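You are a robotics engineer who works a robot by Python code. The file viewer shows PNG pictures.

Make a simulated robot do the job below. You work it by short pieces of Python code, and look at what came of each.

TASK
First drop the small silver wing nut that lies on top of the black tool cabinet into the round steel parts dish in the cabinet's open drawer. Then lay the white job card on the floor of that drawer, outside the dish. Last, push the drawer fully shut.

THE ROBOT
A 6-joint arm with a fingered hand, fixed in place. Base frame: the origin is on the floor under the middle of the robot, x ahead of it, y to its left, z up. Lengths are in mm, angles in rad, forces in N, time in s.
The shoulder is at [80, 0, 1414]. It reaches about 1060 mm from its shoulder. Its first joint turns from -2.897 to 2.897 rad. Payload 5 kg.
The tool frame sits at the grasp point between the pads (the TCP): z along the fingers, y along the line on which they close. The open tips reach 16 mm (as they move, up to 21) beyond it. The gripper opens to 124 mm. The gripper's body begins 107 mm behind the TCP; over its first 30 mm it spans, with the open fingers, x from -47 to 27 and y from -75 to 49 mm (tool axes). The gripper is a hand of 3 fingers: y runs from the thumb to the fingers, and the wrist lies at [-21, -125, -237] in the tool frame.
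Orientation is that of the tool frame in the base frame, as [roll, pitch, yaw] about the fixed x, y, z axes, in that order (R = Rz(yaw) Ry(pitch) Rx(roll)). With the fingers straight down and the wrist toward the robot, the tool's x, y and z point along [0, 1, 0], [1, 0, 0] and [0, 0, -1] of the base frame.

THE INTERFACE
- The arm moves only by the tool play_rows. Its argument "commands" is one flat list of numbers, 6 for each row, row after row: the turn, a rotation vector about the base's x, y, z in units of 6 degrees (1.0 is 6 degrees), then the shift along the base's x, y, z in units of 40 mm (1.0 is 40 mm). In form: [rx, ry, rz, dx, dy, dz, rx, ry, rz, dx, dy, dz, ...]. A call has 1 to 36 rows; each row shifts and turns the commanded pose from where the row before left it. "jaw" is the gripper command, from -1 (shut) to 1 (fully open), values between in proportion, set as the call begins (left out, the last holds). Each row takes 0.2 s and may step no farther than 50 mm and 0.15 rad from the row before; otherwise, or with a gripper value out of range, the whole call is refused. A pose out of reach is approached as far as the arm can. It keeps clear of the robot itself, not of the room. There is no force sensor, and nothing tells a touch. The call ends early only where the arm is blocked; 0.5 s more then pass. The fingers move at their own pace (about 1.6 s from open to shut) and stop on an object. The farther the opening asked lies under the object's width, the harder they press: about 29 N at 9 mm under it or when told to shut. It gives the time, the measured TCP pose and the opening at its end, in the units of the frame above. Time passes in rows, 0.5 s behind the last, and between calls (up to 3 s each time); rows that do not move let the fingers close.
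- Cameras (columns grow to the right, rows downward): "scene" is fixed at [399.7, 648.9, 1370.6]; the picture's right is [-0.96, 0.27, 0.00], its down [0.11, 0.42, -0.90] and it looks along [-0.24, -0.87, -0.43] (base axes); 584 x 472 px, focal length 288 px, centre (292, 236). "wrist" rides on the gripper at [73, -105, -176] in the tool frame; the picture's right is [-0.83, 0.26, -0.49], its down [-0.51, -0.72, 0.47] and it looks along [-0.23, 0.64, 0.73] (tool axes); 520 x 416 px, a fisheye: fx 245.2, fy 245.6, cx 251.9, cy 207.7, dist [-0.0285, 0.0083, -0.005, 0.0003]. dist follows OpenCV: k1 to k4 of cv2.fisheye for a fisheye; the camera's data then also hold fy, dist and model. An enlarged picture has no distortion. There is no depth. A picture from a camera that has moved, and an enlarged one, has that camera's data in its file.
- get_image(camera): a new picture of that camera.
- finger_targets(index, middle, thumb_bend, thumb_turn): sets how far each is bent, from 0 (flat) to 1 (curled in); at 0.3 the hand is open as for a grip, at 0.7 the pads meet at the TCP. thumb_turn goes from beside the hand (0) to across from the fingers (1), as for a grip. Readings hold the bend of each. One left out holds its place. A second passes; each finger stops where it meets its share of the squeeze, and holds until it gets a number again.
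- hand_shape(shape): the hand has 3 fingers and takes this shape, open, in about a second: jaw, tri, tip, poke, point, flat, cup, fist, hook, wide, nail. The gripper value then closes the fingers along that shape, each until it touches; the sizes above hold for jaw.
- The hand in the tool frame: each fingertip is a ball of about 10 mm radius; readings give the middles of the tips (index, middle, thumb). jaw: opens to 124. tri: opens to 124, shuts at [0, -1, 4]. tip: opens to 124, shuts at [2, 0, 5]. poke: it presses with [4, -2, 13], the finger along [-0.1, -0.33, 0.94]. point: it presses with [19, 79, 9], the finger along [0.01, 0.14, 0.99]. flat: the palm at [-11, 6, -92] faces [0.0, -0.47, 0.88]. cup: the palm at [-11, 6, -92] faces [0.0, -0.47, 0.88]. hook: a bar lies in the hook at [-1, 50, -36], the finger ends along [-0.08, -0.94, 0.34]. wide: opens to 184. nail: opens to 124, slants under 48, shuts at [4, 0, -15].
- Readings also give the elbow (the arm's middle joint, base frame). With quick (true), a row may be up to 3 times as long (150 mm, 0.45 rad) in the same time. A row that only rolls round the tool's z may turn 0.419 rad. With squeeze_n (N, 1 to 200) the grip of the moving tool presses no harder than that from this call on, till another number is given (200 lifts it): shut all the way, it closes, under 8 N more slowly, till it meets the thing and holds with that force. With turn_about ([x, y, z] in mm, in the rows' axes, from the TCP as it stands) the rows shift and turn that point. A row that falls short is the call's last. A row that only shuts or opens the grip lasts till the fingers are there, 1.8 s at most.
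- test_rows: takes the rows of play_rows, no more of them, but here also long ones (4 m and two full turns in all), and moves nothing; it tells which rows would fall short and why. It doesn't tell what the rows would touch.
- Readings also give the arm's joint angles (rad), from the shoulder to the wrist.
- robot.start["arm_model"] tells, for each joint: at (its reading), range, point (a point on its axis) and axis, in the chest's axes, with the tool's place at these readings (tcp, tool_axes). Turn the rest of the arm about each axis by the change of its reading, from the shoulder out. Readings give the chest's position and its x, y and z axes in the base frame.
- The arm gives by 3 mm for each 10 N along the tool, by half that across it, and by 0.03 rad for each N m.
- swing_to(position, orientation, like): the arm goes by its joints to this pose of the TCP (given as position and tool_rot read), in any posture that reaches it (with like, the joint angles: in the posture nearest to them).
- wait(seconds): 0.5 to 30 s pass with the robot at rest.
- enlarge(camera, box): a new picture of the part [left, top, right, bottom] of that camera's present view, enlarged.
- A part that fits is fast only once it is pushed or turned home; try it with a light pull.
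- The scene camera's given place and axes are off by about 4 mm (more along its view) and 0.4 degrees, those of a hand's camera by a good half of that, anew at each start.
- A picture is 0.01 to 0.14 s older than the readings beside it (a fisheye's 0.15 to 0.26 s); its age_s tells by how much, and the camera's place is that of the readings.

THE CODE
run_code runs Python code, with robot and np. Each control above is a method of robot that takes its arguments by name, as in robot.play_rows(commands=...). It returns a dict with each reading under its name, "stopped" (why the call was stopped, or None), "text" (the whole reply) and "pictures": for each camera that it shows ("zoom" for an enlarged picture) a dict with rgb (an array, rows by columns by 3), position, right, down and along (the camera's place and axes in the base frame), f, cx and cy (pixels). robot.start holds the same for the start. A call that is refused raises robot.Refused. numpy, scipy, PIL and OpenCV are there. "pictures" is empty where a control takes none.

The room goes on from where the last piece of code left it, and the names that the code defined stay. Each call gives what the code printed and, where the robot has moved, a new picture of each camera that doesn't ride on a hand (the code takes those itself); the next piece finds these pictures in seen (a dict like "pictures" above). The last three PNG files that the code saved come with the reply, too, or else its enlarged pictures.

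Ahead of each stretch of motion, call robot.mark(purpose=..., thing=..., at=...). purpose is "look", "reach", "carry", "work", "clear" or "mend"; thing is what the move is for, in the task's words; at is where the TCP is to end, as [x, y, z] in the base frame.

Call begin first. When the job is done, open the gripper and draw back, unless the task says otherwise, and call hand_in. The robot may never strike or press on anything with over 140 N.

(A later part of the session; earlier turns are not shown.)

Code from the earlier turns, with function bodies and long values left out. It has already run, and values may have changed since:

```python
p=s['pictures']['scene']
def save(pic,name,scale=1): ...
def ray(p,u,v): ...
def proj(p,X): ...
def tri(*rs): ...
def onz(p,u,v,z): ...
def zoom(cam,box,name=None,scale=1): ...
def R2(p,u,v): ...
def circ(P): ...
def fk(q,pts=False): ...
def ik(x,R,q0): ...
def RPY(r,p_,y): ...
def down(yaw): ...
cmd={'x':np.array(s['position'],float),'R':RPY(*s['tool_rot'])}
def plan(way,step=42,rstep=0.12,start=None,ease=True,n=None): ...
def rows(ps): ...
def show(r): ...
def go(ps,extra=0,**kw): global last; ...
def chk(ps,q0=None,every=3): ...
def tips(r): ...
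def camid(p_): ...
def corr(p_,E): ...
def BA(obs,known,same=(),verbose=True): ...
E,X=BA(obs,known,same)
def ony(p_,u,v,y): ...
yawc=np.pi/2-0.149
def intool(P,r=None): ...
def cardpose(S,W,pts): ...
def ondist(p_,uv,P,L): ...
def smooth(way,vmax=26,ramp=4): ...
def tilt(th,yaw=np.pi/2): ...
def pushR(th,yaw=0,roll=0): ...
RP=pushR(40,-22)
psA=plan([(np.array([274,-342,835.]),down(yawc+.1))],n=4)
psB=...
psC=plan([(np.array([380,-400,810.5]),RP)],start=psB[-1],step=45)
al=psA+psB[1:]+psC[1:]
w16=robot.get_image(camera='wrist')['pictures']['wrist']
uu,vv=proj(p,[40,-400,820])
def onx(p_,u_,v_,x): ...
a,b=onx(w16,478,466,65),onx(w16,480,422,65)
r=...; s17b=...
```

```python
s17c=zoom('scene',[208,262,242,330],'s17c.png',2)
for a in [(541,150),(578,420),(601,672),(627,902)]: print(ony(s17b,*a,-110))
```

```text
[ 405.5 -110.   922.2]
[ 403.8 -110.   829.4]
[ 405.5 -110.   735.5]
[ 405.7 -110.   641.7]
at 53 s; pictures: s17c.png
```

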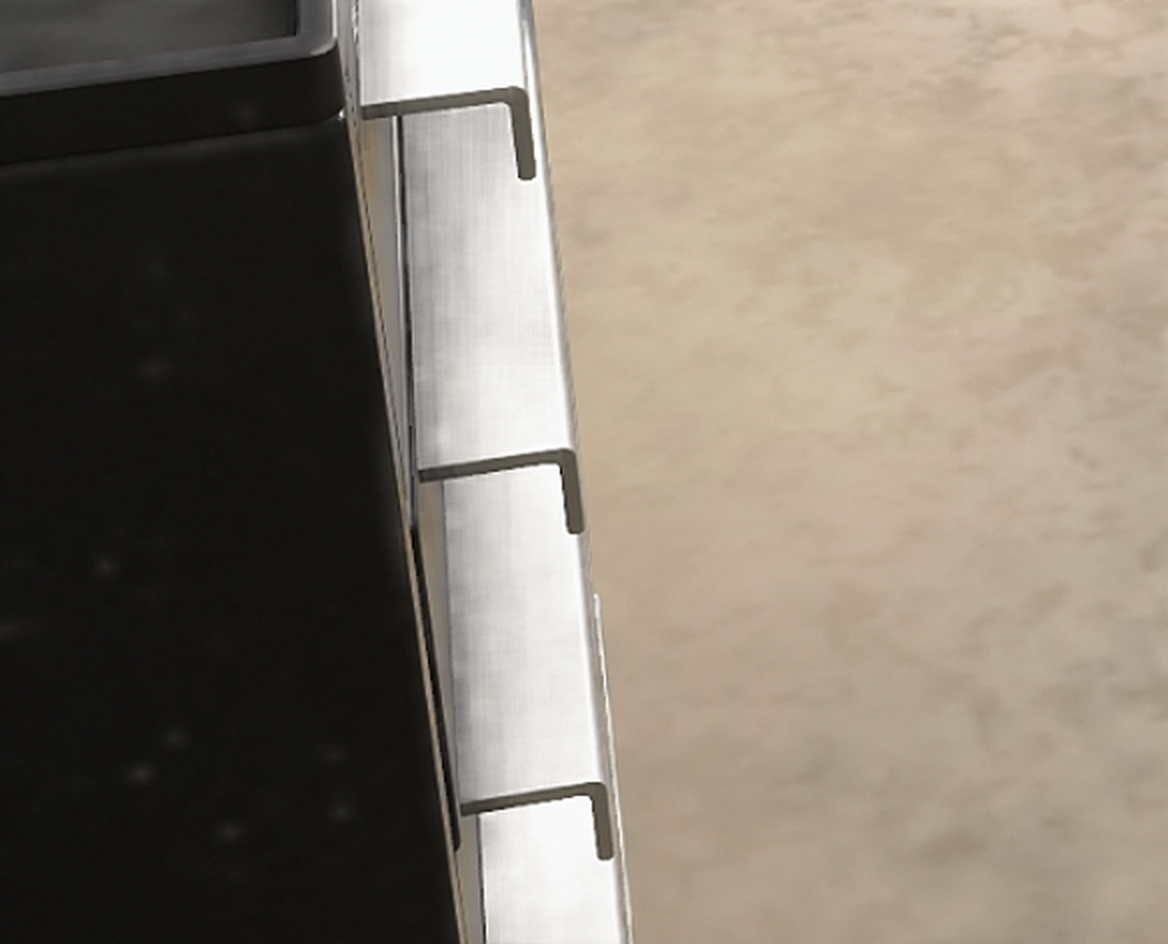

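```python
r=go(plan([(cmd['x']+[4.5,0,0],RP)],n=2,ease=False));print(tips(r))
s18c=zoom('scene',[208,262,242,330],'s18c.png',2)
def lips(S_):
    g=S_['rgb'].astype(float).mean(2)
    for row0 in (75,252,416):
        pr=g[row0-2:row0+3].mean(0);c0=int(proj(corr(S_,E),[407,-110,{75:912,252:819,416:725}[row0]])[0])
        seg=pr[c0-14:c0+14];w=np.clip(150-seg,0,None);cc=(w*np.arange(c0-14,c0+14)).sum()/w.sum()
        print(row0,round(cc,2),ony(S_,cc*2,row0*2,-110))
lips(s17c);lips(s18c)
```

```text
{'stopped': None, 'time_s': 53.7, 'position': [385.6, -401.5, 811.0], 'tool_rot': [2.444, -0.004, 1.185], 'width': 0.1, 'shape': 'jaw', 'bend': [0.71, 0.71, 0.74, 1.0], 'fingertips': [[9.1, 1.6, 3.7], [-16.6, 5.9, 4.3], [-4.3, -0.3, -0.6]], 'joint angles': [1.367, -0.155, 0.0, 1.602, 1.381, -0.97, -1.564], 'elbow': [73.6, 25.8, 998.5]}
cmd [ 387.5 -400.   813. ]
[[ 392.4 -394.4  809.2]
 [ 386.1 -419.6  811.4]
 [ 383.4 -405.3  811.2]]
75 261.79 [ 407.4 -110.   910.3]
252 285.83 [ 405.9 -110.   817.4]
416 301.49 [ 407.3 -110.   724. ]
75 261.78 [ 407.4 -110.   910.3]
252 283.51 [ 406.9 -110.   817.6]
416 301.47 [ 407.4 -110.   724. ]
at 54 s; pictures: scene, s18c.png
```

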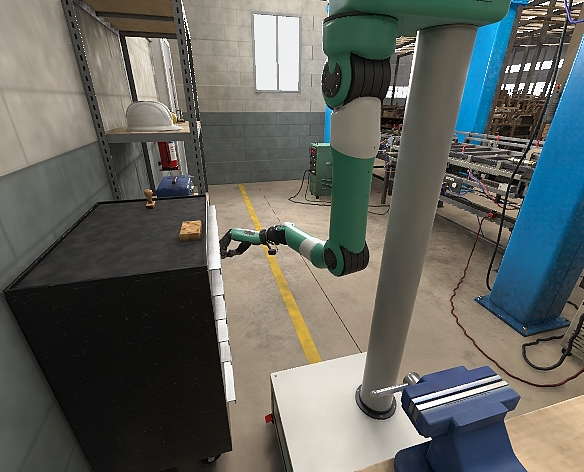

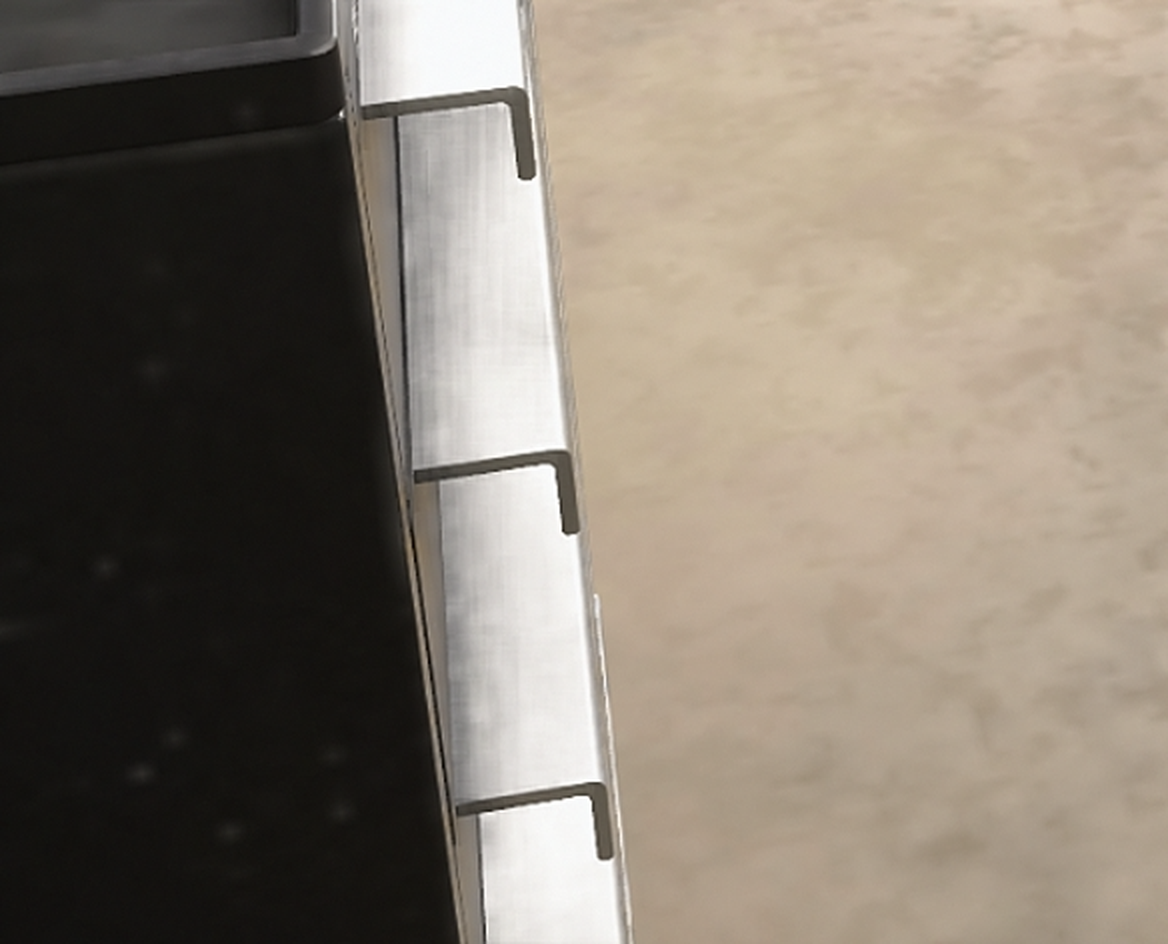

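```python
r=go(plan([(cmd['x']+[3,0,0],RP)],n=1,ease=False));print(tips(r))
s19c=zoom('scene',[208,262,242,330],'s19c.png',1);lips(s19c)
```

```text
{'stopped': None, 'time_s': 54.1, 'position': [388.4, -401.2, 811.3], 'tool_rot': [2.442, -0.003, 1.182], 'width': 0.1, 'shape': 'jaw', 'bend': [0.72, 0.71, 0.74, 1.0], 'fingertips': [[9.1, 2.3, 2.5], [-14.8, 4.9, 5.5], [-4.3, -0.3, -0.6]], 'joint angles': [1.363, -0.155, 0.0, 1.602, 1.382, -0.965, -1.562], 'elbow': [73.6, 25.8, 998.5]}
cmd [ 390.5 -400.   813. ]
[[ 395.  -394.1  810.9]
 [ 389.5 -417.7  810.2]
 [ 386.2 -404.9  811.6]]
75 261.64 [ 407.5 -110.   910.3]
252 282.22 [ 407.5 -110.   817.7]
416 301.39 [ 407.4 -110.   724. ]
at 54 s; pictures: scene, s19c.png
```

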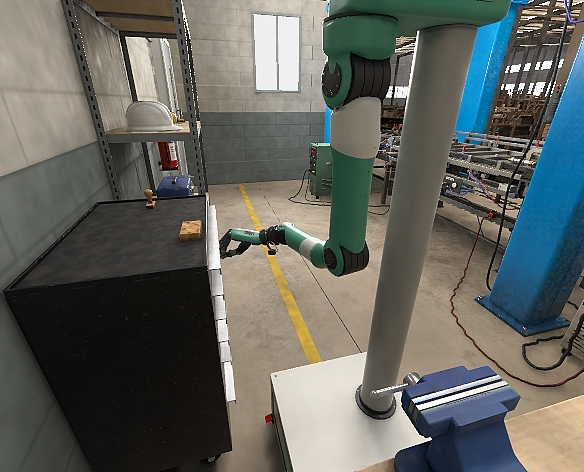

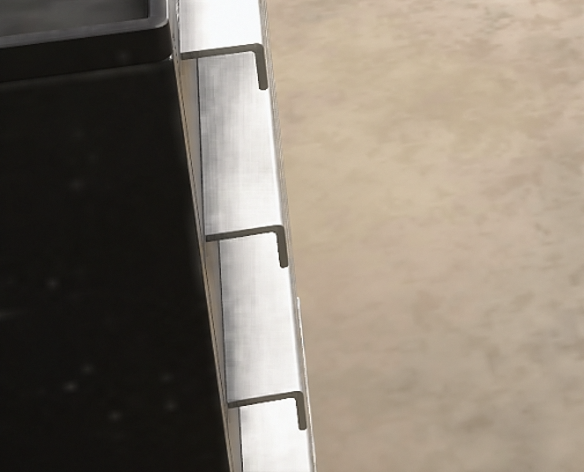

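```python
robot.mark(purpose='clear',thing='drawer',at=[220,-420,860])
r=go(plan([(cmd['x']+[-45,0,3],RP)],n=2,ease=False))
r=go(plan([(np.array([220,-420,860.]),RP)],n=7),jaw=1)
s20c=zoom('scene',[208,262,242,330]);lips(s20c)
s20=zoom('scene',[80,170,340,380],'s20.png',2)
w20=robot.get_image(camera='wrist')['pictures']['wrist'];save(w20,'w20.png',2)
```

```text
{'stopped': None, 'time_s': 55.0, 'position': [344.1, -401.2, 814.1], 'tool_rot': [2.441, -0.002, 1.186], 'width': 0.1, 'shape': 'jaw', 'bend': [0.72, 0.71, 0.74, 1.0], 'fingertips': [[9.2, 2.3, 4.0], [-16.0, 6.8, 5.4], [-4.3, -0.3, -0.6]], 'joint angles': [1.492, -0.173, 0.0, 1.627, 1.377, -1.096, -1.583], 'elbow': [75.6, 31.7, 997.9]}
cmd [ 345.5 -400.   816. ]
{'stopped': None, 'time_s': 56.7, 'position': [220.7, -419.4, 859.3], 'tool_rot': [2.441, -0.003, 1.186], 'width': 116.1, 'shape': 'jaw', 'bend': [0.31, 0.3, 0.34, 0.97], 'fingertips': [[7.2, 68.3, 5.0], [-14.9, 72.4, 4.1], [1.0, -72.1, 2.0]], 'joint angles': [1.847, -0.113, 0.0, 1.693, 1.342, -1.468, -1.534], 'elbow': [81.0, 10.5, 999.3]}
cmd [ 220. -420.  860.]
75 261.72 [ 407.4 -110.   910.3]
252 282.27 [ 407.4 -110.   817.7]
416 302.58 [ 406.9 -110.   723.9]
at 58 s; pictures: scene, s20.png, w20.png
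```

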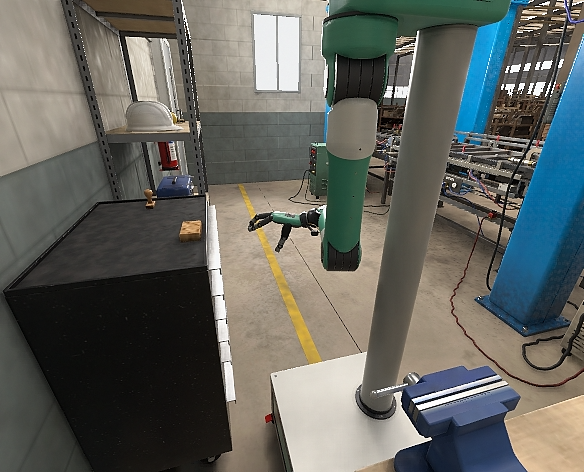

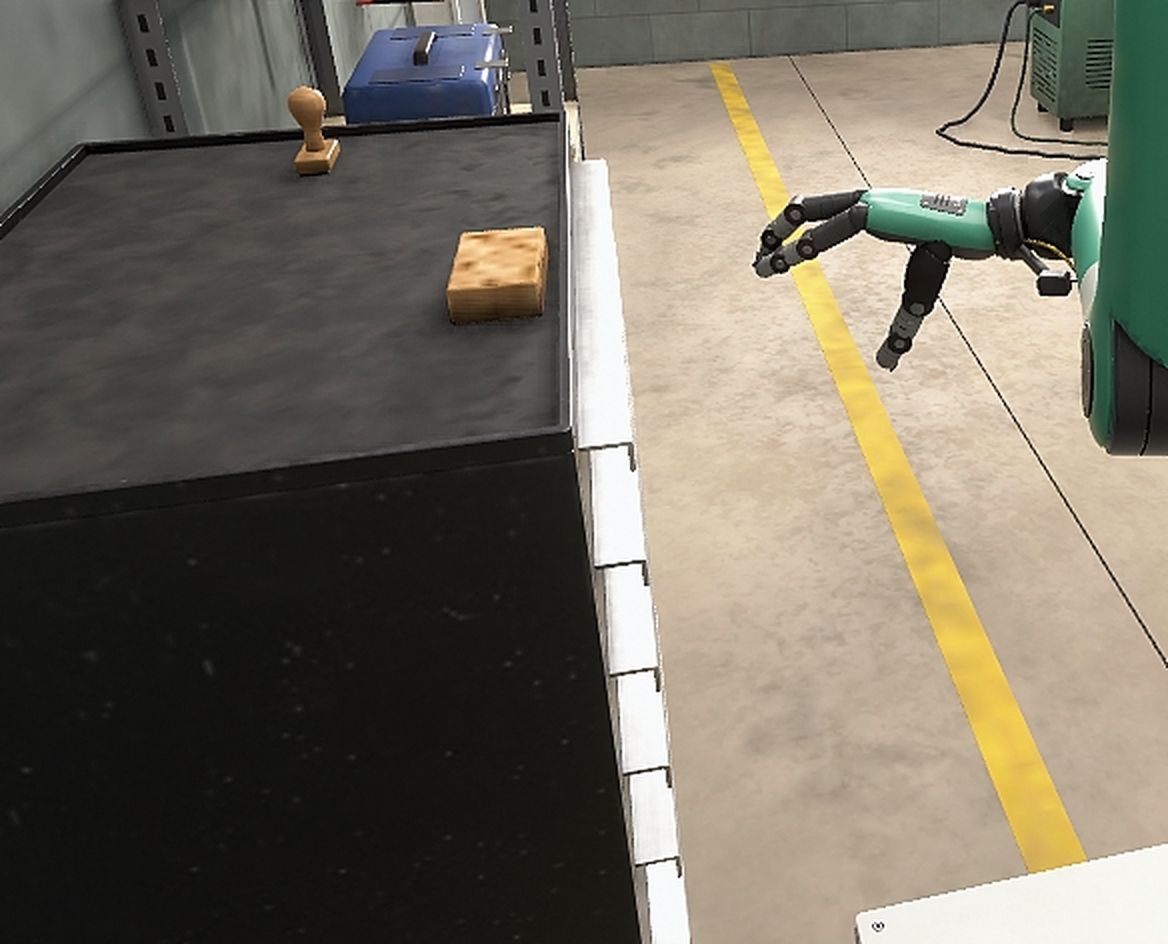

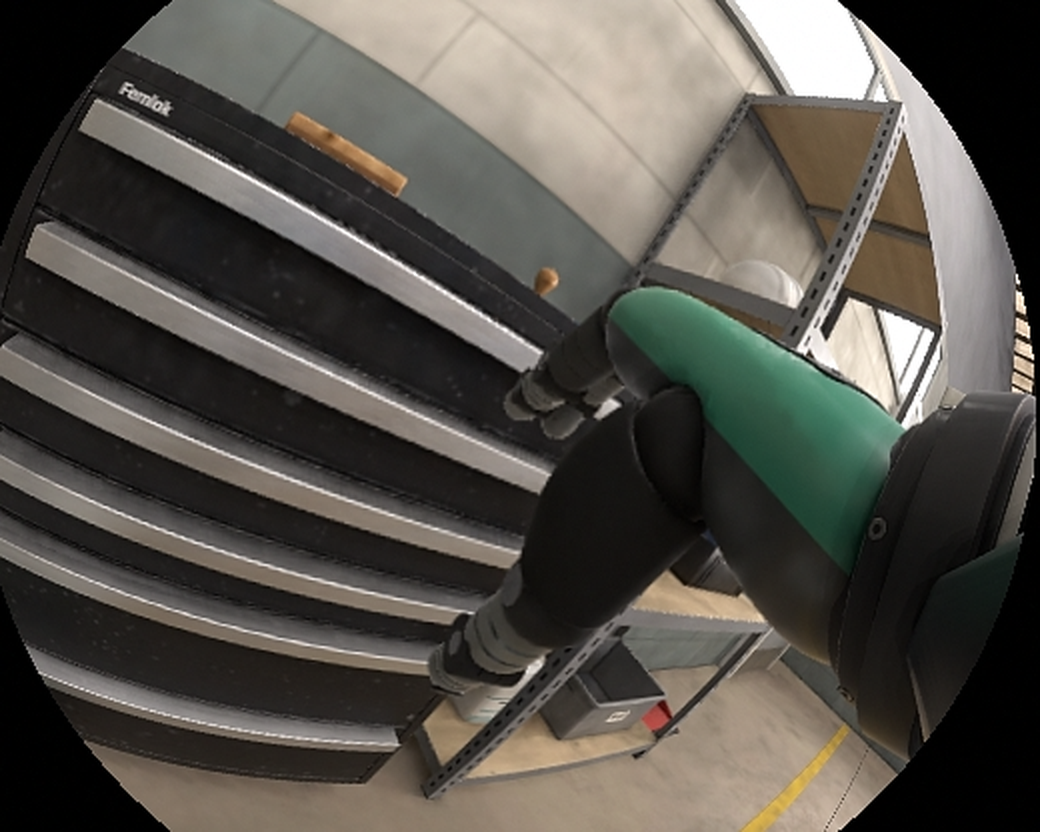

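Request:
hand_in()

```text
Handed in.
```

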